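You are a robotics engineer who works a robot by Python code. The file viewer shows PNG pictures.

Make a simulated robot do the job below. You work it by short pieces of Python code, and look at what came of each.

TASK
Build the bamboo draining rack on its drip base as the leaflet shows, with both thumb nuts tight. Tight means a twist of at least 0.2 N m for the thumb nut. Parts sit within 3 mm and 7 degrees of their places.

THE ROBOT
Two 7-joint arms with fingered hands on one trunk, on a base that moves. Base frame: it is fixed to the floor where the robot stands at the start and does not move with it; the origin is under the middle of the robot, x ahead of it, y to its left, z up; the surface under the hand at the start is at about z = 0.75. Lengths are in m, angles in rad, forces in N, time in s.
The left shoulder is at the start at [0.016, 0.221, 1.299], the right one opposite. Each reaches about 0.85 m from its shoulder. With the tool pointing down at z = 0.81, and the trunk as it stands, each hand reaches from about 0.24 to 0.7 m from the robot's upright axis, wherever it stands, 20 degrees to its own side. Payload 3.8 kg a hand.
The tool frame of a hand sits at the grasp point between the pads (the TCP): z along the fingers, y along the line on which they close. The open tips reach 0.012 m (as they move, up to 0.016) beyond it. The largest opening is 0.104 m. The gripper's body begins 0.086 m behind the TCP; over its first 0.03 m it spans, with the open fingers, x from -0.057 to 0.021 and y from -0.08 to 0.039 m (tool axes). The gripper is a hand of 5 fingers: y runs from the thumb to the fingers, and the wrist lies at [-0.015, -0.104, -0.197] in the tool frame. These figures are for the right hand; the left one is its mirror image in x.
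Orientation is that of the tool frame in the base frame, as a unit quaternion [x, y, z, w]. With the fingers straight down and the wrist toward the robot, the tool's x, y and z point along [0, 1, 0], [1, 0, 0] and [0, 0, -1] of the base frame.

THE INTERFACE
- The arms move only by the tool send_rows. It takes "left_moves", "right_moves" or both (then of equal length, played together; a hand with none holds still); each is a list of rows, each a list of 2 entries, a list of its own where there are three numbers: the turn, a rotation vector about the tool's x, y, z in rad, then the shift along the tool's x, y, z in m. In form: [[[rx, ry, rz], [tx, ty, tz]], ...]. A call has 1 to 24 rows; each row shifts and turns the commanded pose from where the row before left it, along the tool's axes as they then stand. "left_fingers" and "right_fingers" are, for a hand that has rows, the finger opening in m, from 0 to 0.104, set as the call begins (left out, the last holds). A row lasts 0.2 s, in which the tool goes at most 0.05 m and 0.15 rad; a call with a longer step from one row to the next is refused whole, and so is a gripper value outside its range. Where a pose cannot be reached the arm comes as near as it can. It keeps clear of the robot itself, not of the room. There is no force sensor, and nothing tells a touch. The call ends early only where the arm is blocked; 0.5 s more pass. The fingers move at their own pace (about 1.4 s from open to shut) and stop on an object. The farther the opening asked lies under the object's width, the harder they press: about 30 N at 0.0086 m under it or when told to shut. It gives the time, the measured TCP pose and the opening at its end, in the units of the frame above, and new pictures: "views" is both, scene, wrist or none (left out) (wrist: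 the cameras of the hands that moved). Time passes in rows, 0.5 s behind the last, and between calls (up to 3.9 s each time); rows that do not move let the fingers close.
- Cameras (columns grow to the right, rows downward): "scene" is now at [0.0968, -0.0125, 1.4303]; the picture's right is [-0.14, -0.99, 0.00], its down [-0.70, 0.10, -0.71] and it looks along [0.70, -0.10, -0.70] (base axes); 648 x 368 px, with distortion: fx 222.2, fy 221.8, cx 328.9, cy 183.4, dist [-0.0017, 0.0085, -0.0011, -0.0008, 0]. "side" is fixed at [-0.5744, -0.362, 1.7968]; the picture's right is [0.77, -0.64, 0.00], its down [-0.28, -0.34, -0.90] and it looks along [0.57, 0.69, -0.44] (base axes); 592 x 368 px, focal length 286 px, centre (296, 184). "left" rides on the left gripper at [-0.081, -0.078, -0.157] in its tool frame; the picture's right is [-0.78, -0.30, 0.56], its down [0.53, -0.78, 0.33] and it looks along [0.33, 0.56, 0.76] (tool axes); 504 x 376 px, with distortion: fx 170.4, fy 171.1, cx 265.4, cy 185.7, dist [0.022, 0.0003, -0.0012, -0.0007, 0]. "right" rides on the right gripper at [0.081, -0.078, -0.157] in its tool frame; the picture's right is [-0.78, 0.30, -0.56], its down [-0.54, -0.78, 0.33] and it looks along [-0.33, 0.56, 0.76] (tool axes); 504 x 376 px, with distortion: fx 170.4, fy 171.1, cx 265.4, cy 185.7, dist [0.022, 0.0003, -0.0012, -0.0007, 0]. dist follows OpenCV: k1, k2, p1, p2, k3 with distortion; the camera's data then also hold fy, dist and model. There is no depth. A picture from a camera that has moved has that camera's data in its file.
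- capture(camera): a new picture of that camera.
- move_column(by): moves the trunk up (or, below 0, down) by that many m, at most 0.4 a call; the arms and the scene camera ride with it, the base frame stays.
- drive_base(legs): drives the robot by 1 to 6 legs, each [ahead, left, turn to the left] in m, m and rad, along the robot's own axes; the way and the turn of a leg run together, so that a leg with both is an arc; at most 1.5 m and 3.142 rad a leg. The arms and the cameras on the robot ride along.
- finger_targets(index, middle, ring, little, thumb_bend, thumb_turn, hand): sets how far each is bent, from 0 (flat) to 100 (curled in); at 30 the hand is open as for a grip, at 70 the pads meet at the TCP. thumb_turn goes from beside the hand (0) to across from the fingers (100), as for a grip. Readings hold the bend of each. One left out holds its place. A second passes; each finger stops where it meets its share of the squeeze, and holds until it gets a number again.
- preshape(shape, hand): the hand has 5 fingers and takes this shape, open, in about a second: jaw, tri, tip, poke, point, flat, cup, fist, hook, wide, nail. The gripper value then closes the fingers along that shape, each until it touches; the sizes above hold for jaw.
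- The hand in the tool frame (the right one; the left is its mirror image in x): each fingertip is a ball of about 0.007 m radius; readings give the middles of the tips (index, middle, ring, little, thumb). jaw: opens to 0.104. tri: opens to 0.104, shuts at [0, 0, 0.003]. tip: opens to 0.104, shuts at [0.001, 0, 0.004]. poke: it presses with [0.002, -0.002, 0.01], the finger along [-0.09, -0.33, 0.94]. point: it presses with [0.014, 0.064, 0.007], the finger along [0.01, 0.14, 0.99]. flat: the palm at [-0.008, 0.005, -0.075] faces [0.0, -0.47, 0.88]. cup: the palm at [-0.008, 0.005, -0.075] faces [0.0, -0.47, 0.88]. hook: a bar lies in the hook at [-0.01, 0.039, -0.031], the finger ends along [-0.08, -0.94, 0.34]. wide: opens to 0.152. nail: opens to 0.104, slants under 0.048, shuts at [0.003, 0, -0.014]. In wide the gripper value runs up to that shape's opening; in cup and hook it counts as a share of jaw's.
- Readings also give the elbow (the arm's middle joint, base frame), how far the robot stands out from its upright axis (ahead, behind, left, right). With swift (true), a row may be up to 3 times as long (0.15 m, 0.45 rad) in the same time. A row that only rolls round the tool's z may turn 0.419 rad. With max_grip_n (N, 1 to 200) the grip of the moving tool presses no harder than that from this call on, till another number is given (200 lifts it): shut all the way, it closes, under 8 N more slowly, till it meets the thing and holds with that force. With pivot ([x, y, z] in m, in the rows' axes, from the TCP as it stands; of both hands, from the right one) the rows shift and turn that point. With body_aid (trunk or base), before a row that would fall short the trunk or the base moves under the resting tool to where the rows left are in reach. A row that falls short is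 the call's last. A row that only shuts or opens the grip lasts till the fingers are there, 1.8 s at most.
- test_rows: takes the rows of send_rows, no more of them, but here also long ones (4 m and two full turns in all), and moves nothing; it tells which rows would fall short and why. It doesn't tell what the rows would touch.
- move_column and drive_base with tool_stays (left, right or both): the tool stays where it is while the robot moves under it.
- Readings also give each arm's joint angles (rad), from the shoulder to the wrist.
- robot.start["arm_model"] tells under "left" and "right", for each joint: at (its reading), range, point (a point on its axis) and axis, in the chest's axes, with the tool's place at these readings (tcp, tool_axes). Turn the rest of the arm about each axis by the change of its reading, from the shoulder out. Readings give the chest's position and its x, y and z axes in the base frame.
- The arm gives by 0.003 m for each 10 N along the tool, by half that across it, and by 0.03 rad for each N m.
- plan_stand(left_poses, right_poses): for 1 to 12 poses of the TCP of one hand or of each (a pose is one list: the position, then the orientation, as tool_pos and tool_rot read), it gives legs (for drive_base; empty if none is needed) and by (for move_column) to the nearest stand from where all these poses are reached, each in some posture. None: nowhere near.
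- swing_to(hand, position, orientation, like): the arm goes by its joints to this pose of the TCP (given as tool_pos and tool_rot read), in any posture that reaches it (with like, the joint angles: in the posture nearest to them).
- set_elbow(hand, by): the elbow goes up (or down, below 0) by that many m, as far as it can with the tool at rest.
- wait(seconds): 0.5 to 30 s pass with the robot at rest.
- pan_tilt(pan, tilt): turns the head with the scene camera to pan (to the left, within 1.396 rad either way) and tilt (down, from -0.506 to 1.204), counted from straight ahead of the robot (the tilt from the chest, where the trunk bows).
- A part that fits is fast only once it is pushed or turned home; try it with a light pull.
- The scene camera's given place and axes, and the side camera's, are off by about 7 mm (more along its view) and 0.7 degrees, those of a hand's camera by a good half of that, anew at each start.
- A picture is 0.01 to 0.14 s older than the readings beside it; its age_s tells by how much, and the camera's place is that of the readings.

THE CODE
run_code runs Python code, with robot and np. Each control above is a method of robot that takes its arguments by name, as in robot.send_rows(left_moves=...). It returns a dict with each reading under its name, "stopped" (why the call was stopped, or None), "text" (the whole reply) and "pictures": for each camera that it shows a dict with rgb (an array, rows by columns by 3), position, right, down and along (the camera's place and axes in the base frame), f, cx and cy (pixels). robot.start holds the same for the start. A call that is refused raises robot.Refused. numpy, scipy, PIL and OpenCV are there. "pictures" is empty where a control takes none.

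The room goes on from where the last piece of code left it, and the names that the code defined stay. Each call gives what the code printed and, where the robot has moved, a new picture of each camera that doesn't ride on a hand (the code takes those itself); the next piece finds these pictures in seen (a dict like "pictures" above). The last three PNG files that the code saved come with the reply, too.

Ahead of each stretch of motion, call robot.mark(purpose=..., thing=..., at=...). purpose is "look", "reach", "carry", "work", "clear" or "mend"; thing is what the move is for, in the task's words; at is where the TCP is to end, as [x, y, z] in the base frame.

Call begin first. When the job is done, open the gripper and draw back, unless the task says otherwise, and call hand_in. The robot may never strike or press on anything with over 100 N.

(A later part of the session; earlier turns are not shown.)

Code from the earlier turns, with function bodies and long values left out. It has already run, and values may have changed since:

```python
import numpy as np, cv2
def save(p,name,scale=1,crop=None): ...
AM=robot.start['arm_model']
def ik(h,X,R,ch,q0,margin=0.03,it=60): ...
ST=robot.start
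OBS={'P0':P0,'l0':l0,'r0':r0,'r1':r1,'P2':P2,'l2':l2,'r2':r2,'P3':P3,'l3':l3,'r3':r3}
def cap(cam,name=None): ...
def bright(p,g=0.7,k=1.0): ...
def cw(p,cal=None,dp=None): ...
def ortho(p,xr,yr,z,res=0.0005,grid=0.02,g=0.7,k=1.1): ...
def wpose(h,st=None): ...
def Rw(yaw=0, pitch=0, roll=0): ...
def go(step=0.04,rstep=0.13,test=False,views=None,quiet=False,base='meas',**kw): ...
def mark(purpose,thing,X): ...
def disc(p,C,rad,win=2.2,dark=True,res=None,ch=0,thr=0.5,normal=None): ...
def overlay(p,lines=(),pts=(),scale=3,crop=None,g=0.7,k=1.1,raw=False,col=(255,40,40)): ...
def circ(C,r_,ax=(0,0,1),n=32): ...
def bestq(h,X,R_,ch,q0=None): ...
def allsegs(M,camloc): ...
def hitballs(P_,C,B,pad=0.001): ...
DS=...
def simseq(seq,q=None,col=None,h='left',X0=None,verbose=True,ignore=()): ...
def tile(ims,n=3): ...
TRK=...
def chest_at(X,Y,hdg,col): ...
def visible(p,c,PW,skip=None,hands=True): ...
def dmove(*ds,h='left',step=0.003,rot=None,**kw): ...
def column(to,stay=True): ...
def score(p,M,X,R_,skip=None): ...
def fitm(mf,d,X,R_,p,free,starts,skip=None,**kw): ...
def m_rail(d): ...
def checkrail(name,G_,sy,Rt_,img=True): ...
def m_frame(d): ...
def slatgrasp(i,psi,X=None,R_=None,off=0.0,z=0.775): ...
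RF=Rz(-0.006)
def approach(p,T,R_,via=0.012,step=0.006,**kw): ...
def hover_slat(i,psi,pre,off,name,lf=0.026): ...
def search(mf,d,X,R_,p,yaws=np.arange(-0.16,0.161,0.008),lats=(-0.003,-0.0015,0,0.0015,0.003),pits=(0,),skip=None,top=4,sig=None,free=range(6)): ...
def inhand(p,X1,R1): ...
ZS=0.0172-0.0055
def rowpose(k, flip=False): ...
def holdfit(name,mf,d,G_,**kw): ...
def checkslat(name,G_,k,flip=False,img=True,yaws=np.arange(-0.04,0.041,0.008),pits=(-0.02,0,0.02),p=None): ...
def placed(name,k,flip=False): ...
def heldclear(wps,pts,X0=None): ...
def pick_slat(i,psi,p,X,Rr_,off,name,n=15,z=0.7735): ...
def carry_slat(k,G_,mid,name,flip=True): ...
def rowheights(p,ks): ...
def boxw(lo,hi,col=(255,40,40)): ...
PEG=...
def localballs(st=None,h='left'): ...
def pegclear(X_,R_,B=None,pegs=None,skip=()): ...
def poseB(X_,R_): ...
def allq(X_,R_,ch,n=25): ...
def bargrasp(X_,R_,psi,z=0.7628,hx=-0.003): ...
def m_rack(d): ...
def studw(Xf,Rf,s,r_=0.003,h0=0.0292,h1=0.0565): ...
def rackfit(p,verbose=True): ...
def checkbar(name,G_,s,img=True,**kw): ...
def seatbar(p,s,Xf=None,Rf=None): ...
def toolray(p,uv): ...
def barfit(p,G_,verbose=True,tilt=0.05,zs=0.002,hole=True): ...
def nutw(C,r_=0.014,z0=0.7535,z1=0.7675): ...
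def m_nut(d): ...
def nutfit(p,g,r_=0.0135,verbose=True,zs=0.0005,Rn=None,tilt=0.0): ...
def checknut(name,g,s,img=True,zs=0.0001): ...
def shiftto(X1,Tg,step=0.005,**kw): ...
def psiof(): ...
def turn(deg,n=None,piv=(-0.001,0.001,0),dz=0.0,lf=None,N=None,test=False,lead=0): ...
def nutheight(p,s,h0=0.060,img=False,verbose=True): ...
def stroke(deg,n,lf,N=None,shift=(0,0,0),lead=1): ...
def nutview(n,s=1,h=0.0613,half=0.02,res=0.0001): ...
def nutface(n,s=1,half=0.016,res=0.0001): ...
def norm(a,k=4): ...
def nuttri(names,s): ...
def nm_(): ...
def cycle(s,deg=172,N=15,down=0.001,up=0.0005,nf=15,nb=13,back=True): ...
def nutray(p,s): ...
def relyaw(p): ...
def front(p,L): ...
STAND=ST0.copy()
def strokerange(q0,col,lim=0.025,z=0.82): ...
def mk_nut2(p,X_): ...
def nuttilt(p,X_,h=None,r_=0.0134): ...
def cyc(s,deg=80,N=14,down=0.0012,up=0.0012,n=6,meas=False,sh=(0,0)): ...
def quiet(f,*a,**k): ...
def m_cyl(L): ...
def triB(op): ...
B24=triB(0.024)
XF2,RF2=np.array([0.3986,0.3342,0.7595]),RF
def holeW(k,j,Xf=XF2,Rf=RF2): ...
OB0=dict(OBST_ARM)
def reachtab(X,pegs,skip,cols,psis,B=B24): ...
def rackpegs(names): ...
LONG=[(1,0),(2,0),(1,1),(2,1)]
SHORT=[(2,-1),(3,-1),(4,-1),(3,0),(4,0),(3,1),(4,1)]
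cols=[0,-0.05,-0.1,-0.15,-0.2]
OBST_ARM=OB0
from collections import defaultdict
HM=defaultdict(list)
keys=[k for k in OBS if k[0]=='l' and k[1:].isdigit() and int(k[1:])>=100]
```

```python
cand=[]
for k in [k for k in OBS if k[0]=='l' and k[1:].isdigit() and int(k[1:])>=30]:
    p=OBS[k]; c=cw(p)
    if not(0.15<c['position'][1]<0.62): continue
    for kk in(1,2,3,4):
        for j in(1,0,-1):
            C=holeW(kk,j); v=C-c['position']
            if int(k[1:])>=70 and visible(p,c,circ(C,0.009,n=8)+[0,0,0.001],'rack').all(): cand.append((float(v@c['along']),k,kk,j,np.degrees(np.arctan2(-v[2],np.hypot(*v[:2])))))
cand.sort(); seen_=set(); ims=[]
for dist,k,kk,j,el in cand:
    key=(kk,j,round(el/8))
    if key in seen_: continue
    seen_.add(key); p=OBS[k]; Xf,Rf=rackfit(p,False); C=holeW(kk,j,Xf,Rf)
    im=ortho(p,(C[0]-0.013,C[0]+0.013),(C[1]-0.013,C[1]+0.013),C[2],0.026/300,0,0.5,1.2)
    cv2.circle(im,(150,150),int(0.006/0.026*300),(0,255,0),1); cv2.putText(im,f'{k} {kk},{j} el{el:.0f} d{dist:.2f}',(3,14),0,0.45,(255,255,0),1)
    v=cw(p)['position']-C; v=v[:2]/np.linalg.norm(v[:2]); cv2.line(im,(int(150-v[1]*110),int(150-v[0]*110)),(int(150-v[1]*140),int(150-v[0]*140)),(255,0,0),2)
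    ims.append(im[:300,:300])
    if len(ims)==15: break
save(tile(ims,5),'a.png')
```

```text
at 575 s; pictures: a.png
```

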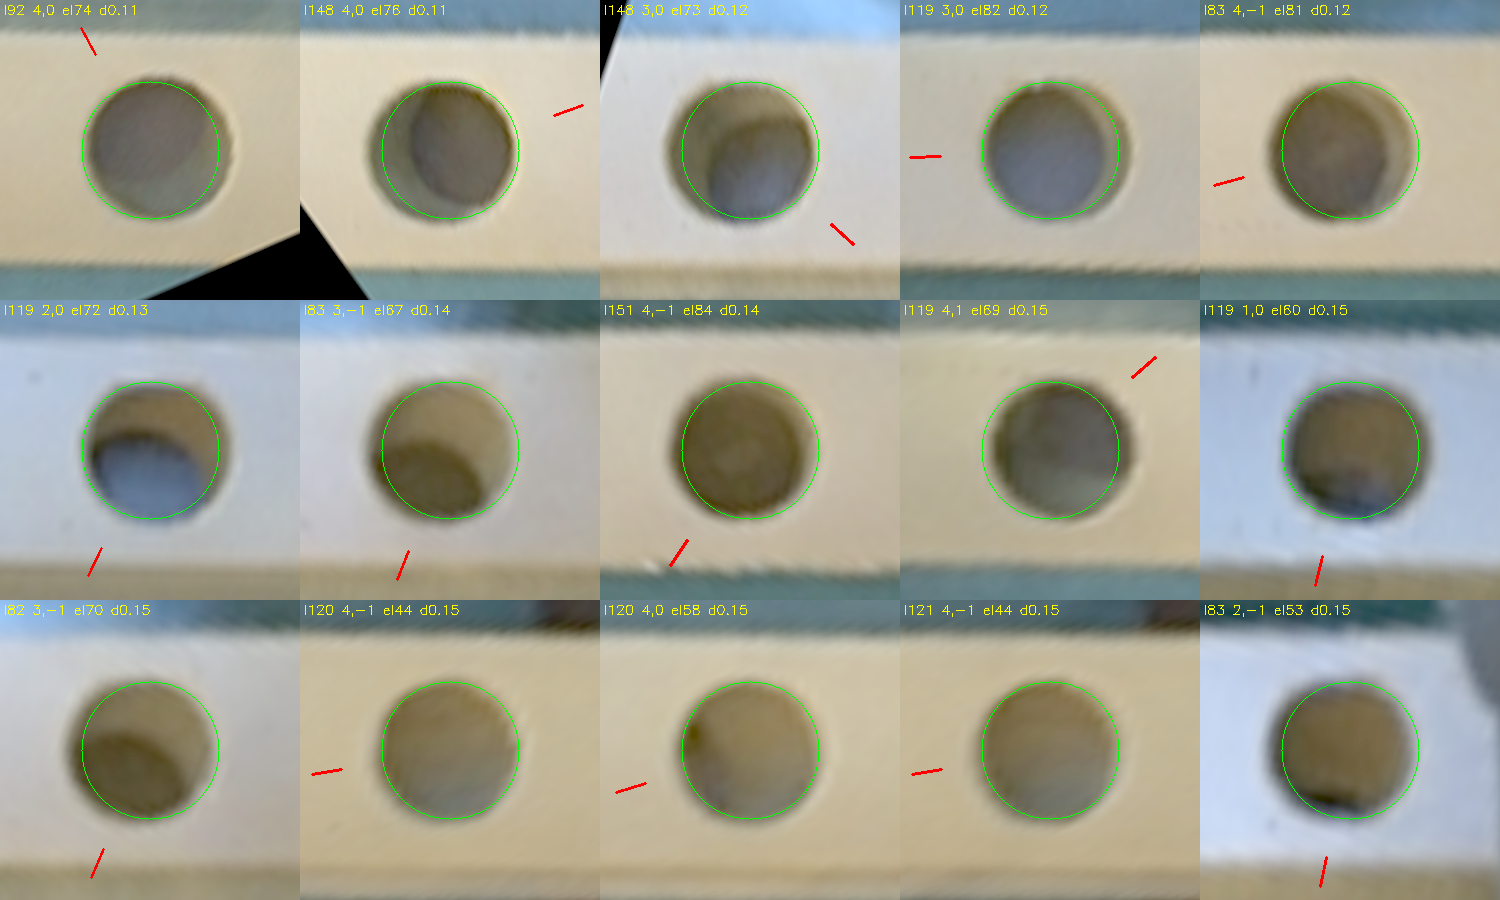

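```python
OB0=dict(OBST_ARM)
Xc,Rc0=wpose('left')
out=[(Xc+[0,0,0.028],Rc0),((0.395,0.42,0.865),Rw(-95))]
def cyc_long(name,kj,psp,pst):
    c,_,zt=PEG[name]; h=holeW(*kj)
    return [((0.36,0.62,0.905),Rw(-130)),((c[0],c[1]-0.01,0.905),Rw(psp)),((c[0],c[1],0.85),Rw(psp)),((c[0],c[1],0.885),Rw(psp)),((c[0]+0.04,c[1]-0.03,0.91),Rw(psp)),((0.40,0.62,0.935),Rw(-120)),((h[0],h[1]+0.03,0.93),Rw(pst)),((h[0],h[1],0.88),Rw(pst)),((h[0],h[1],0.92),Rw(pst))]
for col in(-0.13,-0.17,-0.2):
    print('COL',col)
    seq=out+[col]+cyc_long('L4',(1,0),-145,-85)+cyc_long('L1',(2,1),-145,-100)
    OBST_ARM={'cup':OB0['cup']}
    print(simseq(seq))
OBST_ARM=OB0
```

```text
0.993 1.328]
  [0.311 0.869 0.85 ] err 0.0198 clear 0.130 wrist-window q [ 0.89  2.53 -1.98  2.02  2.83 -0.96 -2.48] elbow [0.239 1.005 1.318]
  [0.311 0.869 0.885] err 0.0204 clear 0.129 wrist-window q [ 0.85  2.54 -1.9   1.99  2.83 -1.06 -2.43] elbow [0.24  0.996 1.325]
  [0.351 0.839 0.91 ] err 0.0173 clear 0.096 wrist-window q [ 0.87  2.54 -1.77  1.9   2.83 -1.16 -2.33] elbow [0.241 0.997 1.324]
  [0.4   0.62  0.935] err 0.0042 clear 0.025 wrist-handle q [ 0.8   2.25 -1.32  1.78  2.83 -0.84 -1.55] elbow [0.297 0.936 1.293]
  [0.471 0.364 0.93 ] err 0.0002 clear 0.021 wrist-handle q [-0.63  1.95  0.19  1.06  2.5  -0.63 -0.58] elbow [0.321 0.742 1.226]
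  [0.471 0.334 0.88 ] err 0.0001 clear 0.060 wrist-window q [-1.07  2.05  0.46  0.84  2.72 -0.6  -0.73] elbow [0.305 0.696 1.192]
  [0.471 0.334 0.92 ] err 0.0000 clear 0.060 palm-window q [-0.91  2.04  0.37  0.88  2.64 -0.66 -0.65] elbow [0.307 0.705 1.212]
  [0.36  0.62  0.905] err 0.0002 clear 0.048 wrist-handle q [ 0.8   2.2  -1.34  1.86  2.79 -0.82 -1.66] elbow [0.304 0.929 1.284]
  [0.313 0.979 0.905] err 0.0454 clear 0.059 wrist-handle q [ 0.85  2.54 -2.12  1.76  2.83 -1.29 -2.7 ] elbow [0.238 1.002 1.322]
  [0.313 0.989 0.85 ] err 0.0359 clear 0.108 wrist-window q [ 0.93  2.54 -2.24  1.79  2.83 -1.14 -2.77] elbow [0.236 1.017 1.308]
  [0.313 0.989 0.885] err 0.0352 clear 0.109 wrist-window q [ 0.88  2.54 -2.17  1.77  2.83 -1.24 -2.74] elbow [0.237 1.008 1.318]
  [0.353 0.959 0.91 ] err 0.0337 clear 0.073 wrist-window q [ 0.89  2.54 -2.04  1.68  2.83 -1.34 -2.62] elbow [0.239 1.007 1.316]
  [0.4   0.62  0.935] err 0.0283 clear 0.025 wrist-handle q [ 0.81  2.24 -1.32  1.78  2.82 -0.84 -1.54] elbow [0.297 0.937 1.292]
  [0.423 0.439 0.93 ] err 0.0001 clear 0.025 wrist-handle q [ 0.18  1.91 -0.54  1.44  2.51 -0.64 -0.83] elbow [0.332 0.821 1.246]
  [0.423 0.409 0.88 ] err 0.0001 clear 0.080 wrist-window q [-0.32  1.73  0.01  1.3   2.3  -0.65 -0.76] elbow [0.34  0.796 1.191]
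  [0.423 0.409 0.92 ] err 0.0002 clear 0.079 wrist-window q [-0.07  1.77 -0.17  1.33  2.28 -0.72 -0.71] elbow [0.339 0.803 1.208]
(array([-0.066 ,  1.7659, -0.1747,  1.3291,  2.2799, -0.7169, -0.7057]), (np.float64(0.02107593347041279), 'wrist-handle'), np.float64(0.04536487534124691))
COL -0.17
  [0.397 0.204 0.847] err 0.0002 clear 0.052 elbow-cup q [ 1.89  1.09 -1.32  0.89  1.47 -1.1  -0.09] elbow [0.298 0.62  0.992]
  [0.395 0.42  0.865] err 0.0000 clear 0.054 elbow-cup q [ 1.85  1.86 -1.31  1.7   1.78 -1.13 -0.27] elbow [0.339 0.836 1.   ]
  -0.17 err 0.0000 clear 0.109 cam-leaflet q [ 1.65  1.7  -1.65  1.57  1.78 -0.78 -0.32] elbow [0.345 0.839 1.118]
  [0.36  0.62  0.905] err 0.0000 clear 0.050 wrist-handle q [ 1.76  2.24 -1.63  1.89  2.13 -1.24 -1.16] elbow [0.298 0.988 1.115]
  [0.311 0.859 0.905] err 0.0566 clear 0.053 wrist-handle q [ 0.88  2.54 -1.78  1.88  2.83 -1.3  -2.34] elbow [0.241 0.978 1.286]
  [0.311 0.869 0.85 ] err 0.0476 clear 0.102 wrist-window q [ 0.89  2.54 -1.91  1.96  2.83 -1.11 -2.45] elbow [0.24  0.983 1.282]
  [0.311 0.869 0.885] err 0.0482 clear 0.101 wrist-window q [ 0.88  2.54 -1.84  1.9   2.83 -1.24 -2.4 ] elbow [0.24  0.979 1.285]
  [0.351 0.839 0.91 ] err 0.0441 clear 0.070 wrist-window q [ 0.91  2.54 -1.71  1.8   2.83 -1.33 -2.29] elbow [0.241 0.982 1.282]
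  [0.4   0.62  0.935] err 0.0286 clear 0.019 wrist-handle q [ 1.56  2.25 -1.47  1.8   2.24 -1.17 -1.11] elbow [0.297 0.985 1.152]
  [0.471 0.364 0.93 ] err 0.0000 clear 0.016 wrist-handle q [ 1.44  1.45 -1.19  1.13  1.69 -1.   -0.3 ] elbow [0.339 0.768 1.111]
  [0.471 0.334 0.88 ] err 0.0000 clear 0.057 wrist-window q [ 1.39  1.32 -1.22  0.96  1.72 -0.91 -0.37] elbow [0.328 0.733 1.094]
  [0.471 0.334 0.92 ] err 0.0000 clear 0.057 wrist-window q [ 1.47  1.33 -1.2   0.97  1.66 -1.01 -0.34] elbow [0.329 0.733 1.103]
  [0.36  0.62  0.905] err 0.0000 clear 0.044 wrist-handle q [ 1.46  2.24 -1.51  1.89  2.32 -1.1  -1.27] elbow [0.297 0.981 1.166]
  [0.313 0.979 0.905] err 0.0673 clear 0.053 wrist-handle q [ 0.87  2.54 -2.09  1.66  2.83 -1.46 -2.71] elbow [0.238 0.984 1.284]
  [0.313 0.989 0.85 ] err 0.0583 clear 0.084 wrist-window q [ 0.92  2.54 -2.19  1.73  2.83 -1.28 -2.77] elbow [0.237 0.995 1.274]
  [0.313 0.989 0.885] err 0.0573 clear 0.085 wrist-window q [ 0.88  2.54 -2.14  1.68  2.83 -1.4  -2.75] elbow [0.237 0.988 1.28 ]
  [0.353 0.959 0.91 ] err 0.0553 clear 0.050 wrist-window q [ 0.91  2.54 -2.    1.58  2.83 -1.51 -2.63] elbow [0.239 0.989 1.277]
  [0.4   0.62  0.935] err 0.0493 clear 0.018 wrist-handle q [ 1.97  2.24 -1.61  1.8   2.   -1.36 -0.99] elbow [0.298 0.983 1.083]
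  [0.423 0.439 0.93 ] err 0.0000 clear 0.018 wrist-handle q [ 1.92  1.74 -1.69  1.49  1.83 -1.04 -0.51] elbow [0.344 0.849 1.112]
  [0.423 0.409 0.88 ] err 0.0000 clear 0.078 wrist-window q [ 1.86  1.63 -1.8   1.38  1.92 -0.88 -0.57] elbow [0.345 0.817 1.114]
  [0.423 0.409 0.92 ] err 0.0000 clear 0.078 wrist-window q [ 1.91  1.64 -1.73  1.39  1.86 -1.   -0.52] elbow [0.345 0.819 1.116]
(array([ 1.9138,  1.6383, -1.7314,  1.3874,  1.8614, -0.9961, -0.5183]), (np.float64(0.015711001321861873), 'wrist-handle'), np.float64(0.0673349670606666))
COL -0.2
  [0.397 0.204 0.847] err 0.0002 clear 0.052 elbow-cup q [ 1.89  1.09 -1.32  0.89  1.47 -1.1  -0.09] elbow [0.298 0.62  0.992]
  [0.395 0.42  0.865] err 0.0000 clear 0.054 elbow-cup q [ 1.85  1.86 -1.31  1.7   1.78 -1.13 -0.27] elbow [0.339 0.836 1.   ]
  -0.2 err 0.0000 clear 0.109 cam-leaflet q [ 1.71  1.76 -1.56  1.62  1.76 -0.87 -0.3 ] elbow [0.344 0.842 1.087]
  [0.36  0.62  0.905] err 0.0000 clear 0.049 wrist-handle q [ 1.83  2.28 -1.53  1.91  2.14 -1.34 -1.12] elbow [0.292 0.984 1.078]
  [0.311 0.859 0.905] err 0.0886 clear 0.053 wrist-handle q [ 1.93  2.54 -1.53  1.79  2.17 -1.98 -1.55] elbow [0.241 1.038 1.055]
  [0.311 0.869 0.85 ] err 0.0683 clear 0.078 wrist-window q [ 0.92  2.54 -1.87  1.88  2.83 -1.25 -2.43] elbow [0.24  0.967 1.25 ]
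  [0.311 0.869 0.885] err 0.0687 clear 0.078 wrist-window q [ 0.92  2.54 -1.81  1.81  2.83 -1.39 -2.39] elbow [0.241 0.966 1.251]
  [0.351 0.839 0.91 ] err 0.0638 clear 0.049 wrist-window q [ 0.96  2.54 -1.67  1.71  2.83 -1.48 -2.27] elbow [0.241 0.97  1.247]
  [0.4   0.62  0.935] err 0.0462 clear 0.017 wrist-handle q [ 2.42  2.25 -1.65  1.8   1.81 -1.67 -0.87] elbow [0.296 0.945 0.987]
  [0.471 0.364 0.93 ] err 0.0000 clear 0.014 wrist-handle q [ 2.36  1.49 -2.06  1.17  1.76 -1.03 -0.29] elbow [0.341 0.768 1.099]
  [0.471 0.334 0.88 ] err 0.0000 clear 0.057 wrist-window q [ 2.2   1.37 -2.13  1.04  1.94 -0.86 -0.36] elbow [0.333 0.734 1.103]
  [0.471 0.334 0.92 ] err 0.0000 clear 0.057 wrist-window q [ 2.28  1.36 -2.1   1.03  1.88 -0.96 -0.34] elbow [0.332 0.735 1.111]
  [0.36  0.62  0.905] err 0.0000 clear 0.042 wrist-handle q [ 2.41  2.3  -1.74  1.91  1.85 -1.65 -0.98] elbow [0.287 0.956 0.979]
  [0.313 0.979 0.905] err 0.0967 clear 0.025 wrist-window q [ 0.89  2.54 -2.08  1.56  2.83 -1.6  -2.74] elbow [0.238 0.969 1.251]
  [0.313 0.989 0.85 ] err 0.0739 clear 0.065 wrist-window q [ 0.93  2.54 -2.17  1.65  2.83 -1.41 -2.78] elbow [0.237 0.977 1.245]
  [0.313 0.989 0.885] err 0.0726 clear 0.066 wrist-window q [ 0.91  2.54 -2.13  1.58  2.83 -1.54 -2.78] elbow [0.238 0.972 1.249]
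  [0.353 0.959 0.91 ] err 0.0702 clear 0.032 wrist-window q [ 0.95  2.54 -1.98  1.48  2.83 -1.65 -2.64] elbow [0.239 0.975 1.244]
  [0.4   0.62  0.935] err 0.0638 clear 0.017 wrist-handle q [ 2.41  2.25 -1.65  1.8   1.81 -1.67 -0.87] elbow [0.296 0.947 0.989]
  [0.423 0.439 0.93 ] err 0.0000 clear 0.017 wrist-handle q [ 2.41  1.79 -1.94  1.51  1.71 -1.22 -0.46] elbow [0.342 0.84  1.055]
  [0.423 0.409 0.88 ] err 0.0000 clear 0.077 wrist-window q [ 2.36  1.7  -2.08  1.43  1.79 -1.03 -0.51] elbow [0.344 0.819 1.066]
  [0.423 0.409 0.92 ] err 0.0000 clear 0.077 wrist-window q [ 2.4   1.69 -2.01  1.42  1.76 -1.14 -0.47] elbow [0.345 0.816 1.07 ]
(array([ 2.3985,  1.686 , -2.0113,  1.4241,  1.7624, -1.139 , -0.4737]), (np.float64(0.014481910174729856), 'wrist-handle'), np.float64(0.09668295261013071))
at 575 s; pictures: none, as the robot has not moved
```

```python
print(np.array(AM['left']['range'])); print(TRK)
rg=np.array(AM['left']['range'])
def fam(X,R_,col,q0=np.array([1.0,2.0,-1.4,1.7,2.2,-0.9,-1.2])):
    ch=chest_at(*STAND,col); best=None
    for qq in (q0,q0+[-0.8,0,0.6,0,0.4,0,0],q0+[0.8,0,0,0,-0.4,0,0],np.array([0.3,1.0,-0.3,1.2,1.2,-0.6,0.])):
        q,e=ik('left',np.array(X,float),R_,ch,qq,it=60)
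        if e<1e-3 and q[5]<-0.25:
            m=np.minimum(q-rg[:,0],rg[:,1]-q).min()
            if best is None or m>best[1]: best=(q,m)
    return best
cols=[0.04,0,-0.04,-0.08,-0.12,-0.16]
for k in ['L1','L2','L4','p1','p3','p5','p7']:
    c,r_,zt=PEG[k]; print(k)
    for psi in(-240,-220,-200,-180,-160,-140,-125):
        row=''
        for col in cols:
            a=fam(np.r_[c,zt-0.008],Rw(psi),col); b=fam(np.r_[c,zt+0.03],Rw(psi),col)
            row+=('  --  ' if a is None or b is None else ' %4.2f '%min(a[1],b[1]))
        print('   ',psi,row)
```

```text
[[-1.1519  2.9671]
 [-0.4014  2.5656]
 [-2.5656  2.5656]
 [ 0.0349  2.5133]
 [-2.8623  2.8623]
 [-2.0071  2.0071]
 [-3.002   3.002 ]]
[(0.087, -0.021, 0.022, 1.387), (0, -0.021, 0.022, 1.3), (-0.18, 0.0258, 0.187, 1.1153), (-0.278, 0.0719, 0.3457, 1.0045), (-0.37, 0.115, 0.5, 0.895), (-0.1, 1.645950878925717e-07, 0.09233113182542008, 1.1993), (-0.29, 0.078, 0.368, 0.9905)]
L1
    -240  0.03   --    --    --    --    --  
    -220  0.06  0.09  0.05   --    --    --  
    -200  0.05  0.13  0.09  0.03   --    --  
    -180  0.03  0.16  0.04  0.03   --    --  
    -160  0.06  0.11  0.11  0.06   --    --  
    -140  0.05  0.05  0.04  0.03  0.03   --  
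    -125  0.04  0.04  0.03  0.03  0.03  0.03 
L2
    -240  0.09  0.07  0.03   --    --    --  
    -220  0.09  0.13  0.12  0.05   --    --  
    -200  0.10  0.20  0.14  0.06   --    --  
    -180  0.06  0.20  0.13  0.11   --    --  
    -160  0.05  0.16  0.15  0.07   --    --  
    -140  0.04  0.04  0.05  0.04  0.03  0.03 
    -125  0.06  0.05  0.05  0.04  0.03  0.03 
L4
    -240  0.18  0.19  0.18  0.13  0.08   --  
    -220  0.22  0.26  0.27  0.23  0.10   --  
    -200  0.27  0.34  0.30  0.19  0.10   --  
    -180  0.15  0.32  0.24  0.21  0.07   --  
    -160  0.07  0.25  0.13  0.12  0.03  0.03 
    -140  0.07  0.19  0.10  0.04  0.03  0.03 
    -125  0.06  0.12  0.05  0.03  0.03  0.03 
p1
    -240  0.16  0.19  0.14  0.07   --    --  
    -220  0.03  0.14  0.17  0.12   --    --  
    -200  0.03  0.03  0.19  0.08  0.03   --  
    -180  0.04  0.04  0.14  0.07  0.04   --  
    -160  0.04  0.04  0.09  0.10  0.04   --  
    -140  0.05  0.06  0.06  0.03  0.03  0.03 
    -125  0.04  0.04  0.04  0.04  0.04  0.03 
p3
    -240  0.26  0.29  0.27  0.22  0.16   --  
    -220  0.21  0.29  0.32  0.29  0.13  0.03 
    -200  0.05  0.21  0.35  0.23  0.17  0.03 
    -180  0.04  0.08  0.25  0.25  0.13  0.03 
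    -160  0.03  0.04  0.18  0.14  0.05  0.03 
    -140  0.05  0.05  0.13  0.08  0.04  0.03 
    -125  0.04  0.05  0.05  0.05  0.04  0.03 
p5
    -240  0.20  0.21  0.22  0.25  0.23  0.14 
    -220  0.19  0.26  0.30  0.32  0.31  0.18 
    -200  0.18  0.32  0.39  0.39  0.26  0.15 
    -180  0.11  0.19  0.37  0.32  0.24  0.12 
    -160  0.06  0.08  0.27  0.22  0.11  0.05 
    -140  0.03  0.05  0.21  0.10  0.06  0.03 
    -125  0.04  0.04  0.11  0.09  0.03  0.03 
p7
    -240  0.24  0.28  0.28  0.32  0.30  0.28 
    -220  0.39  0.38  0.39  0.42  0.44  0.41 
    -200  0.42  0.42  0.50  0.55  0.47  0.35 
    -180  0.28  0.29  0.43  0.50  0.39  0.27 
    -160  0.13  0.14  0.31  0.39  0.29  0.17 
    -140  0.07  0.08  0.26  0.30  0.18  0.06 
    -125  0.04  0.03  0.24  0.22  0.10  0.03
at 575 s; pictures: none, as the robot has not moved
```

```python
def fam2(X,R_,col):
    ch=chest_at(*STAND,col); best=None
    for qq in ([1.0,1.5,-1.0,1.2,1.7,-0.8,-0.3],[0.3,1.0,-0.3,1.2,1.2,-0.6,0.],[1.6,1.5,-1.5,1.2,1.7,-0.8,-0.3],[0,1.8,-0.2,1.0,2.4,-0.6,-0.6]):
        q,e=ik('left',np.array(X,float),R_,ch,np.array(qq),it=60)
        if e<1e-3 and q[5]<-0.0:
            m=min(-q[5],q[3])
            if best is None or m>best[1]: best=(q,m)
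    return best
cols=[0,-0.03,-0.06,-0.09,-0.12,-0.15,-0.18]
for kj in [(1,0),(2,0),(1,1),(2,1),(2,-1),(1,-1),(3,-1),(4,-1),(3,0),(4,0),(3,1),(4,1)]:
    h=holeW(*kj); z=0.882 if kj in LONG else (0.87 if kj==(1,-1) else 0.836); print(kj)
    for psi in(-135,-120,-105,-90,-75,-60,-45):
        row=''
        for col in cols:
            a=fam2(np.r_[h[:2],z],Rw(psi),col)
            row+=('     --    ' if a is None else ' %4.2f/%4.2f '%(a[0][3],-a[0][5]))
        if '/' in row: print('   %4d'%psi,row)
```

```text
(1, 0)
   -105      --         --         --         --         --     0.50/1.26  0.65/0.98 
    -90      --         --         --     0.54/0.80  0.72/0.93  0.84/1.12  0.92/1.19 
    -75      --     0.42/0.69  0.66/0.86  0.80/0.93  0.92/0.99  1.02/1.06  1.09/1.12 
    -60  0.34/0.59  0.65/0.79  0.81/0.87  0.93/0.94  1.03/1.01  1.12/1.07  1.19/1.14 
    -45  0.48/0.65  0.72/0.87  0.87/0.96  0.98/1.04  1.08/1.11  1.16/1.18  1.23/1.24 
(2, 0)
   -120      --         --         --         --     0.45/1.32  0.64/1.37  0.76/1.05 
   -105      --         --     0.51/0.86  0.70/0.86  0.83/1.00  0.94/1.20  1.01/1.25 
    -90  0.38/0.66  0.66/0.87  0.82/0.92  0.94/0.97  1.04/1.02  1.12/1.09  1.19/1.14 
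    -75  0.69/0.74  0.86/0.81  0.99/0.87  1.08/0.93  1.18/0.99  1.25/1.05  1.31/1.10 
    -60  0.81/0.77  0.96/0.85  1.08/0.92  1.17/0.99  1.25/1.05  1.33/1.11  1.39/1.17 
    -45  0.85/0.89  0.99/0.97  1.10/1.05  1.19/1.12  1.28/1.19  1.35/1.25  1.41/1.31 
(1, 1)
   -135      --         --         --         --         --     0.19/1.60  0.49/1.42 
   -120      --         --         --     0.46/1.33  0.65/1.36  0.77/1.19  0.86/1.30 
   -105      --     0.52/0.94  0.71/0.92  0.84/1.08  0.94/1.12  1.03/1.13  1.09/1.05 
    -90  0.68/0.84  0.84/0.86  0.96/0.88  1.06/0.90  1.14/0.91  1.21/0.81  1.26/1.05 
    -75  0.89/0.71  1.02/0.76  1.12/0.78  1.21/0.80  1.28/0.78  1.35/0.89  1.40/1.01 
    -60  1.01/0.72  1.13/0.76  1.23/0.80  1.30/0.82  1.38/0.80  1.44/0.97  1.49/1.17 
    -45  1.07/0.84  1.18/0.89  1.27/0.94  1.35/0.98  1.42/0.99  1.49/1.02  1.54/1.16 
(2, 1)
   -135      --         --     0.44/1.39  0.64/1.30  0.78/1.46  0.89/1.15  0.96/1.51 
   -120  0.42/1.05  0.68/0.93  0.83/1.18  0.94/0.96  1.03/1.21  1.11/1.24  1.17/1.23 
   -105  0.81/0.86  0.95/0.95  1.06/0.96  1.14/0.97  1.22/0.97  1.29/0.92  1.34/1.14 
    -90  1.02/0.75  1.13/0.77  1.22/0.78  1.30/0.80  1.37/0.73  1.44/0.95  1.49/1.09 
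    -75  1.15/0.69  1.26/0.72  1.35/0.73  1.42/0.72  1.49/0.66  1.55/0.75  1.60/1.08 
    -60  1.24/0.76  1.34/0.80  1.42/0.82  1.49/0.83  1.56/0.86  1.62/1.13  1.67/1.24 
    -45  1.27/0.92  1.37/0.97  1.45/1.02  1.52/1.04  1.59/1.04  1.66/1.17  1.70/1.26 
(2, -1)
    -90      --         --         --         --         --     0.44/0.93  0.66/0.99 
    -75      --         --         --         --     0.51/0.87  0.72/0.97  0.86/1.05 
    -60      --         --         --     0.37/0.62  0.67/0.90  0.83/1.00  0.95/1.09 
    -45      --         --         --     0.42/0.69  0.69/0.89  0.85/0.86  0.97/1.19 
(1, -1)
    -75      --         --         --         --         --         --     0.49/0.89 
    -60      --         --         --         --         --     0.52/0.98  0.69/0.99 
    -45      --         --         --         --     0.19/0.84  0.59/1.04  0.74/1.15 
(3, -1)
   -120      --         --         --         --         --         --     0.19/1.27 
   -105      --         --         --         --         --     0.59/1.01  0.76/1.17 
    -90      --         --         --     0.43/0.78  0.69/0.95  0.85/1.02  0.97/1.09 
    -75      --         --     0.44/0.74  0.69/0.71  0.86/0.93  0.99/1.01  1.10/1.08 
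    -60      --         --     0.58/0.79  0.78/0.90  0.94/0.99  1.06/1.08  1.16/1.16 
    -45      --         --     0.58/0.80  0.78/0.78  0.93/1.11  1.06/1.07  1.16/1.28 
(4, -1)
   -135      --         --         --         --         --         --     0.32/1.40 
   -120      --         --         --         --     0.32/1.02  0.64/0.98  0.80/1.14 
   -105      --         --         --     0.55/0.74  0.76/1.02  0.91/1.08  1.02/1.15 
    -90      --         --     0.63/0.81  0.81/0.88  0.96/0.96  1.08/1.03  1.17/1.10 
    -75      --     0.57/0.71  0.79/0.81  0.94/0.89  1.07/0.97  1.18/1.05  1.27/1.13 
    -60      --     0.65/0.67  0.85/0.89  0.99/0.98  1.11/1.07  1.22/1.15  1.31/1.23 
    -45      --     0.61/0.88  0.82/0.91  0.97/1.11  1.09/1.20  1.21/1.29  1.30/1.37 
(3, 0)
   -135      --         --         --         --     0.37/1.23  0.64/1.20  0.79/1.10 
   -120      --         --     0.29/1.12  0.63/1.15  0.81/0.92  0.94/1.22  1.04/1.26 
   -105      --     0.54/0.69  0.76/0.94  0.91/0.97  1.04/1.01  1.14/1.05  1.22/1.09 
    -90  0.60/0.72  0.82/0.76  0.97/0.81  1.09/0.86  1.20/0.91  1.29/0.96  1.37/1.01 
    -75  0.79/0.66  0.96/0.73  1.10/0.80  1.20/0.85  1.30/0.91  1.39/0.96  1.47/1.01 
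    -60  0.88/0.73  1.04/0.82  1.16/0.89  1.26/0.96  1.36/1.02  1.45/1.08  1.52/1.12 
    -45  0.89/0.87  1.05/0.96  1.17/1.04  1.27/1.11  1.37/1.18  1.46/1.25  1.54/1.30 
(4, 0)
   -135      --         --     0.42/1.22  0.68/1.03  0.85/1.30  0.98/1.05  1.07/1.20 
   -120      --     0.61/0.78  0.81/0.87  0.95/1.08  1.07/1.11  1.18/1.14  1.26/1.18 
   -105  0.69/0.80  0.88/0.84  1.03/0.88  1.14/0.92  1.25/0.96  1.34/1.01  1.41/1.05 
    -90  0.90/0.70  1.05/0.75  1.17/0.80  1.28/0.86  1.37/0.91  1.46/0.95  1.53/0.99 
    -75  1.01/0.70  1.15/0.77  1.27/0.83  1.36/0.89  1.46/0.95  1.54/1.00  1.61/1.05 
    -60  1.06/0.82  1.20/0.90  1.31/0.97  1.41/1.03  1.50/1.09  1.58/1.15  1.66/1.20 
    -45  1.06/0.97  1.19/1.06  1.31/1.13  1.40/1.21  1.50/1.27  1.58/1.34  1.66/1.40 
(3, 1)
   -135      --     0.55/1.04  0.76/1.09  0.91/1.24  1.03/1.29  1.13/1.30  1.21/1.30 
   -120  0.68/0.96  0.87/0.95  1.01/1.03  1.12/1.04  1.22/1.05  1.31/1.04  1.38/1.00 
   -105  0.93/0.80  1.07/0.80  1.19/0.82  1.29/0.82  1.38/0.81  1.46/0.78  1.52/1.02 
    -90  1.10/0.64  1.23/0.66  1.33/0.68  1.42/0.76  1.51/0.63  1.58/0.82  1.65/0.98 
    -75  1.21/0.62  1.33/0.66  1.43/0.68  1.52/0.69  1.60/0.61  1.68/0.65  1.74/0.73 
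    -60  1.28/0.74  1.39/0.79  1.49/0.83  1.58/0.85  1.66/0.84  1.74/0.98  1.80/1.08 
    -45  1.30/0.93  1.41/0.99  1.51/1.04  1.60/1.08  1.68/1.11  1.76/1.09  1.82/1.15 
(4, 1)
   -135  0.75/0.94  0.92/1.07  1.06/1.08  1.16/1.16  1.26/1.17  1.35/1.18  1.42/1.16 
   -120  0.98/0.91  1.12/0.92  1.23/0.93  1.33/0.93  1.42/0.93  1.50/0.89  1.57/1.05 
   -105  1.16/0.71  1.28/0.73  1.38/0.74  1.47/0.74  1.56/0.71  1.63/0.80  1.70/1.10 
    -90  1.29/0.62  1.40/0.65  1.50/0.66  1.58/0.66  1.67/0.56  1.74/0.61  1.80/0.70 
    -75  1.38/0.66  1.49/0.71  1.58/0.74  1.66/0.75  1.75/0.69  1.82/0.70  1.88/1.03 
    -60  1.42/0.83  1.53/0.88  1.63/0.92  1.71/0.96  1.79/0.96  1.87/0.97  1.93/1.18 
    -45  1.43/1.03  1.54/1.09  1.63/1.14  1.72/1.19  1.80/1.22  1.88/1.23  1.94/1.23
at 575 s; pictures: none, as the robot has not moved
```

```python
Xc,Rc0=wpose('left')
PLACE={(1,0):-72,(2,0):-90,(1,1):-95,(2,1):-105}
def cyc_long(name,kj,psp):
    c,_,zt=PEG[name]; h=holeW(*kj); pst=PLACE[kj]
    return [((0.35,0.62,0.90),Rw(-135)),((c[0],c[1]-0.03,0.892),Rw(psp)),((c[0],c[1],0.847),Rw(psp)),((c[0],c[1],0.872),Rw(psp)),((c[0]+0.04,c[1]-0.035,0.90),Rw(psp+3)),((0.37,0.62,0.925),Rw(-130)),((h[0]-0.005,h[1]+0.06,0.925),Rw(pst-8)),((h[0],h[1],0.875),Rw(pst)),((h[0],h[1],0.915),Rw(pst))]
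OBST_ARM={'cup':OB0['cup']}
seq=[(Xc+[0,0,0.028],Rc0),((0.395,0.42,0.862),Rw(-112)),-0.06]
for n,kj in zip(['L4','L3','L2','L1'],PLACE): seq+=cyc_long(n,kj,-170)
print(simseq(seq))
OBST_ARM=OB0
```

```text
[0.397 0.204 0.847] err 0.0002 clear 0.052 elbow-cup q [ 1.89  1.09 -1.32  0.89  1.47 -1.1  -0.09] elbow [0.298 0.62  0.992]
  [0.395 0.42  0.862] err 0.0000 clear 0.053 elbow-cup q [ 1.82  1.8  -1.29  1.56  1.98 -1.22 -0.66] elbow [0.342 0.818 1.001]
  -0.06 err 0.0001 clear 0.086 wrist-window q [ 1.37  1.38 -1.83  1.12  2.43 -0.67 -1.13] elbow [0.333 0.782 1.208]
  [0.35 0.62 0.9 ] err 0.0000 clear 0.059 wrist-handle q [ 1.38  2.   -1.83  1.75  2.35 -0.87 -1.5 ] elbow [0.329 0.953 1.254]
  [0.311 0.839 0.892] err 0.0000 clear 0.060 wrist-handle q [ 1.32  2.42 -1.97  1.96  2.22 -1.23 -2.23] elbow [0.264 1.054 1.29 ]
  [0.311 0.869 0.847] err 0.0000 clear 0.125 wrist-window q [ 1.37  2.39 -2.14  1.88  2.19 -1.16 -2.34] elbow [0.267 1.054 1.274]
  [0.311 0.869 0.872] err 0.0000 clear 0.126 wrist-window q [ 1.33  2.44 -2.06  1.93  2.2  -1.21 -2.32] elbow [0.258 1.061 1.287]
  [0.351 0.834 0.9  ] err 0.0000 clear 0.086 wrist-window q [ 1.34  2.37 -1.94  1.82  2.27 -1.3  -2.24] elbow [0.274 1.044 1.283]
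  [0.37  0.62  0.925] err 0.0000 clear 0.036 wrist-handle q [ 1.34  2.03 -1.74  1.74  2.36 -0.89 -1.43] elbow [0.325 0.961 1.263]
  [0.466 0.394 0.925] err 0.0000 clear 0.033 wrist-handle q [ 1.27  1.41 -1.5   1.11  1.8  -0.65 -0.23] elbow [0.335 0.789 1.213]
  [0.471 0.334 0.875] err 0.0001 clear 0.061 palm-window q [ 1.24  1.08 -1.51  0.68  1.81 -0.6  -0.2 ] elbow [0.296 0.708 1.175]
  [0.471 0.334 0.915] err 0.0000 clear 0.061 palm-window q [ 1.33  1.16 -1.54  0.79  1.72 -0.66 -0.1 ] elbow [0.307 0.722 1.195]
  [0.35 0.62 0.9 ] err 0.0001 clear 0.053 wrist-handle q [ 1.23  1.98 -1.73  1.75  2.44 -0.83 -1.55] elbow [0.33  0.944 1.269]
  [0.312 0.879 0.892] err 0.0000 clear 0.060 wrist-handle q [ 1.19  2.47 -2.    1.96  2.29 -1.19 -2.38] elbow [0.254 1.056 1.317]
  [0.312 0.909 0.847] err 0.0000 clear 0.127 wrist-window q [ 1.26  2.42 -2.17  1.87  2.27 -1.13 -2.48] elbow [0.261 1.056 1.296]
  [0.312 0.909 0.872] err 0.0000 clear 0.128 wrist-window q [ 1.22  2.48 -2.1   1.91  2.28 -1.17 -2.47] elbow [0.25  1.061 1.311]
  [0.352 0.874 0.9  ] err 0.0000 clear 0.088 wrist-window q [ 1.21  2.41 -1.97  1.81  2.35 -1.27 -2.39] elbow [0.265 1.047 1.309]
  [0.37  0.62  0.925] err 0.0000 clear 0.038 wrist-handle q [ 1.18  2.03 -1.65  1.74  2.46 -0.85 -1.49] elbow [0.326 0.952 1.28 ]
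  [0.418 0.394 0.925] err 0.0000 clear 0.038 wrist-handle q [ 1.15  1.42 -1.36  1.17  1.97 -0.73 -0.61] elbow [0.336 0.793 1.209]
  [0.423 0.334 0.875] err 0.0001 clear 0.090 wrist-window q [ 1.16  1.12 -1.38  0.8   1.93 -0.67 -0.55] elbow [0.303 0.722 1.173]
  [0.423 0.334 0.915] err 0.0000 clear 0.097 wrist-window q [ 1.24  1.19 -1.39  0.9   1.86 -0.73 -0.46] elbow [0.312 0.733 1.19 ]
  [0.35 0.62 0.9 ] err 0.0001 clear 0.058 wrist-handle q [ 1.08  1.98 -1.64  1.75  2.53 -0.8  -1.61] elbow [0.331 0.935 1.282]
  [0.312 0.919 0.892] err 0.0000 clear 0.061 wrist-handle q [ 1.09  2.5  -2.05  1.94  2.37 -1.16 -2.54] elbow [0.247 1.053 1.339]
  [0.312 0.949 0.847] err 0.0000 clear 0.127 palm-table q [ 1.18  2.44 -2.22  1.83  2.35 -1.1  -2.63] elbow [0.257 1.054 1.313]
  [0.312 0.949 0.872] err 0.0000 clear 0.129 wrist-window q [ 1.13  2.49 -2.15  1.88  2.36 -1.14 -2.62] elbow [0.246 1.058 1.33 ]
  [0.352 0.914 0.9  ] err 0.0000 clear 0.089 wrist-window q [ 1.11  2.44 -2.01  1.79  2.43 -1.24 -2.54] elbow [0.258 1.045 1.329]
  [0.37  0.62  0.925] err 0.0000 clear 0.039 wrist-handle q [ 1.02  2.02 -1.56  1.74  2.57 -0.81 -1.56] elbow [0.326 0.942 1.296]
  [0.466 0.469 0.925] err 0.0000 clear 0.022 wrist-handle q [ 0.97  1.58 -1.28  1.16  2.3  -0.78 -0.99] elbow [0.344 0.835 1.228]
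  [0.471 0.409 0.875] err 0.0000 clear 0.036 wrist-window q [ 1.    1.31 -1.29  0.87  2.18 -0.72 -0.87] elbow [0.326 0.772 1.183]
  [0.471 0.409 0.915] err 0.0000 clear 0.042 wrist-window q [ 1.08  1.38 -1.29  0.96  2.09 -0.77 -0.77] elbow [0.333 0.784 1.2  ]
  [0.35 0.62 0.9 ] err 0.0000 clear 0.045 wrist-handle q [ 0.97  1.97 -1.57  1.75  2.6  -0.78 -1.66] elbow [0.331 0.929 1.291]
  [0.313 0.959 0.892] err 0.0000 clear 0.062 wrist-handle q [ 1.03  2.52 -2.11  1.9   2.42 -1.15 -2.69] elbow [0.241 1.051 1.352]
  [0.313 0.989 0.847] err 0.0000 clear 0.127 palm-table q [ 1.14  2.46 -2.28  1.79  2.4  -1.1  -2.77] elbow [0.252 1.055 1.322]
  [0.313 0.989 0.872] err 0.0000 clear 0.131 wrist-window q [ 1.08  2.51 -2.21  1.83  2.41 -1.14 -2.77] elbow [0.242 1.057 1.34 ]
  [0.353 0.954 0.9  ] err 0.0000 clear 0.091 wrist-window q [ 1.05  2.47 -2.08  1.75  2.49 -1.23 -2.68] elbow [0.253 1.044 1.342]
  [0.37  0.62  0.925] err 0.0000 clear 0.040 wrist-handle q [ 0.91  2.03 -1.5   1.74  2.64 -0.79 -1.61] elbow [0.326 0.935 1.306]
  [0.418 0.469 0.925] err 0.0000 clear 0.034 wrist-handle q [ 0.83  1.61 -1.15  1.3   2.31 -0.79 -1.07] elbow [0.344 0.841 1.235]
  [0.423 0.409 0.875] err 0.0000 clear 0.067 wrist-window q [ 0.87  1.35 -1.14  1.04  2.13 -0.74 -0.92] elbow [0.33  0.785 1.184]
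  [0.423 0.409 0.915] err 0.0000 clear 0.071 wrist-window q [ 0.93  1.41 -1.13  1.12  2.07 -0.8  -0.84] elbow [0.336 0.796 1.2  ]
(array([ 0.9328,  1.4116, -1.1284,  1.1176,  2.0724, -0.7986, -0.8393]), (np.float64(0.021869050299292342), 'wrist-handle'), np.float64(0.0001819717131150824))
at 575 s; pictures: none, as the robot has not moved
```

```python
Xc,Rc0=wpose('left')
mark('clear','thumb nut',(0.395,0.42,0.862))
go(left=[(Xc+[0,0,0.028],Rc0,0.014),((0.395,0.42,0.862),Rw(-112))])
pr=cap('left',nm_())
c=PEG['L4'][0]
mark('reach','long peg',(c[0],c[1],0.847))
column(-0.06)
wp=[((0.35,0.62,0.90),Rw(-135)),((c[0]+0.003,c[1]-0.035,0.892),Rw(-167)),((c[0],c[1],0.882),Rw(-170),0.02)]
ok=go(left=wp,test=True)
if ok:
    go(left=wp,lf=0.022,grip=20)
    p=cap('left',nm_()); save(np.hstack([bright(pr),bright(p)]),'a.png',1.8)
```

```text
left at [0.3947 0.4181 0.8629] err mm [-0.3 -1.9  0.9] rot mrad [4. 2. 0.] grip 0.0345 elbow [0.341 0.817 0.998] q [ 1.85  1.79 -1.32  1.54  1.96 -1.23 -0.66]
col -0.06 [-0.1705  0.8984  1.2389] 0.059 
left at [0.3961 0.4209 0.8606] err mm [ 1.1  0.9 -1.4] rot mrad [ 7. -1.  3.] grip 0.0345 elbow [0.334 0.781 1.204] q [ 1.35  1.37 -1.81  1.11  2.42 -0.68 -1.13]
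TEST 14 rows: ['every row is in reach']
left at [0.3126 0.8682 0.8826] err mm [ 1.1 -0.6  0.6] rot mrad [-2.  0. -1.] grip 0.0214 elbow [0.257 1.062 1.3  ] q [ 1.27  2.44 -2.02  1.94  2.24 -1.21 -2.33]
at 584 s; pictures: scene, side, a.png
```

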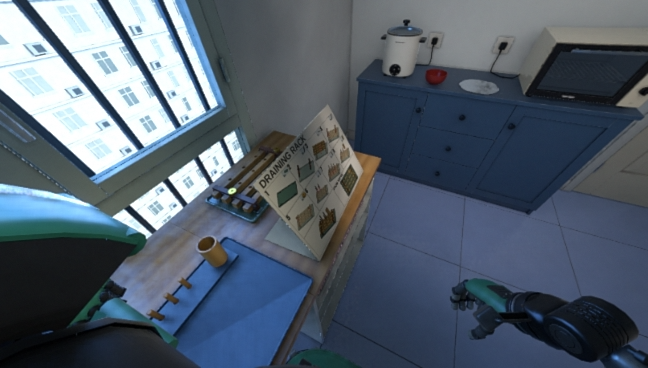

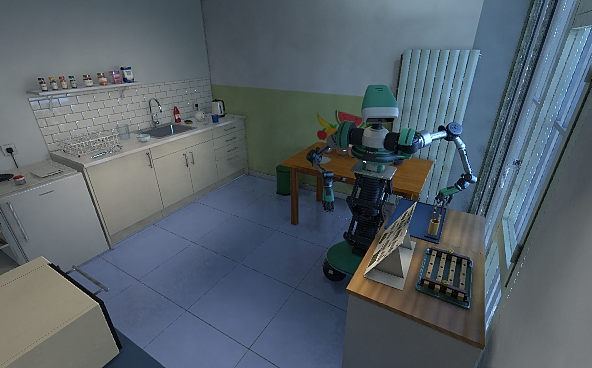

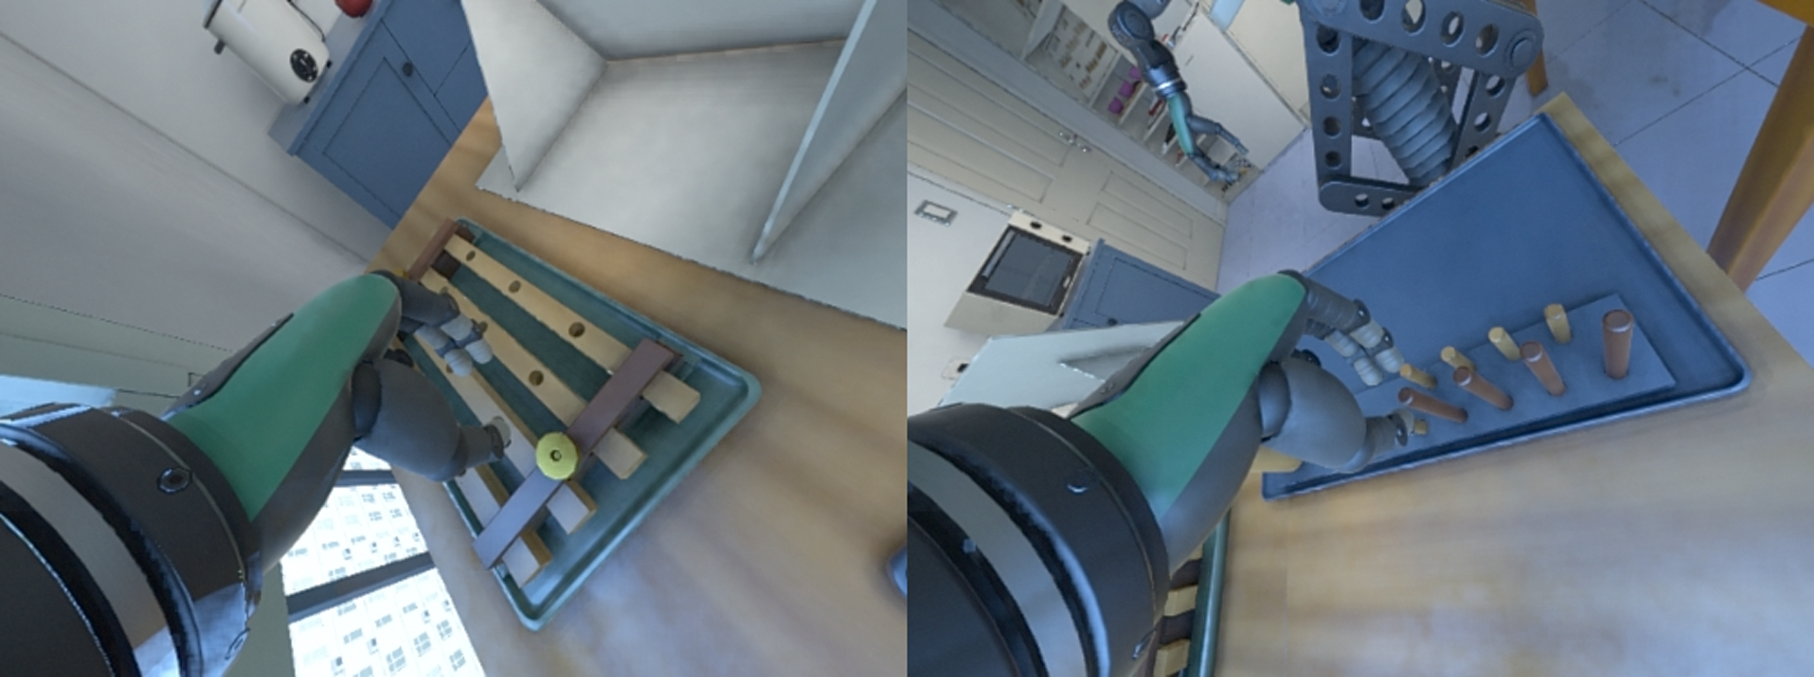

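```python
_allsegs0=globals().get('_allsegs0',allsegs)
def allsegs(M,camloc):
    S_=[_allsegs0(M,camloc)] if (len(M['segs']) or len(M['cyl'])) else []
    for (cx,cy),r_,z,side,span in M.get('arcs',[]):
        v=camloc[:2]-[cx,cy]; a0=np.arctan2(v[1],v[0])+(0 if side>0 else np.pi); a=a0+np.radians(np.linspace(-span,span,9))
        P_=np.c_[cx+r_*np.cos(a),cy+r_*np.sin(a),np.full(9,z)]; S_.append(np.stack([P_[:-1],P_[1:]],1))
    return np.vstack(S_)
_visible0=globals().get('_visible0',visible)
def hitcyl(PW,C,cyls):
    """is the line of sight from C to PW cut by a capsule (a,b,r)?"""
    hit=np.zeros(len(PW),bool)
    for a,b,r_ in cyls:
        n=max(2,int(np.linalg.norm(b-a)/0.003)); hit|=hitballs(PW,C,np.c_[np.linspace(a,b,n),np.full(n,r_)])
    return hit
def visible(p,c,PW,skip=None,hands=True):
    ok=_visible0(p,c,PW,skip,hands)
    if p.get('cyls'): ok&=~hitcyl(PW,c['position'],p['cyls'])
    return ok
L_=[]
for k,(c,r_,zt) in PEG.items():
    L_+= [(circ(np.r_[c,zt-0.0013],0.006),(0,255,0)),(circ(np.r_[c,0.7655],0.0062),(255,0,0))]
im=overlay(p,L_,[],7,(250,150,440,260),0.55,1.2); im0=overlay(p,[],[],7,(250,150,440,260),0.55,1.2)
save(np.vstack([im,im0]),'a.png')
```

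```text
at 584 s; pictures: a.png
```

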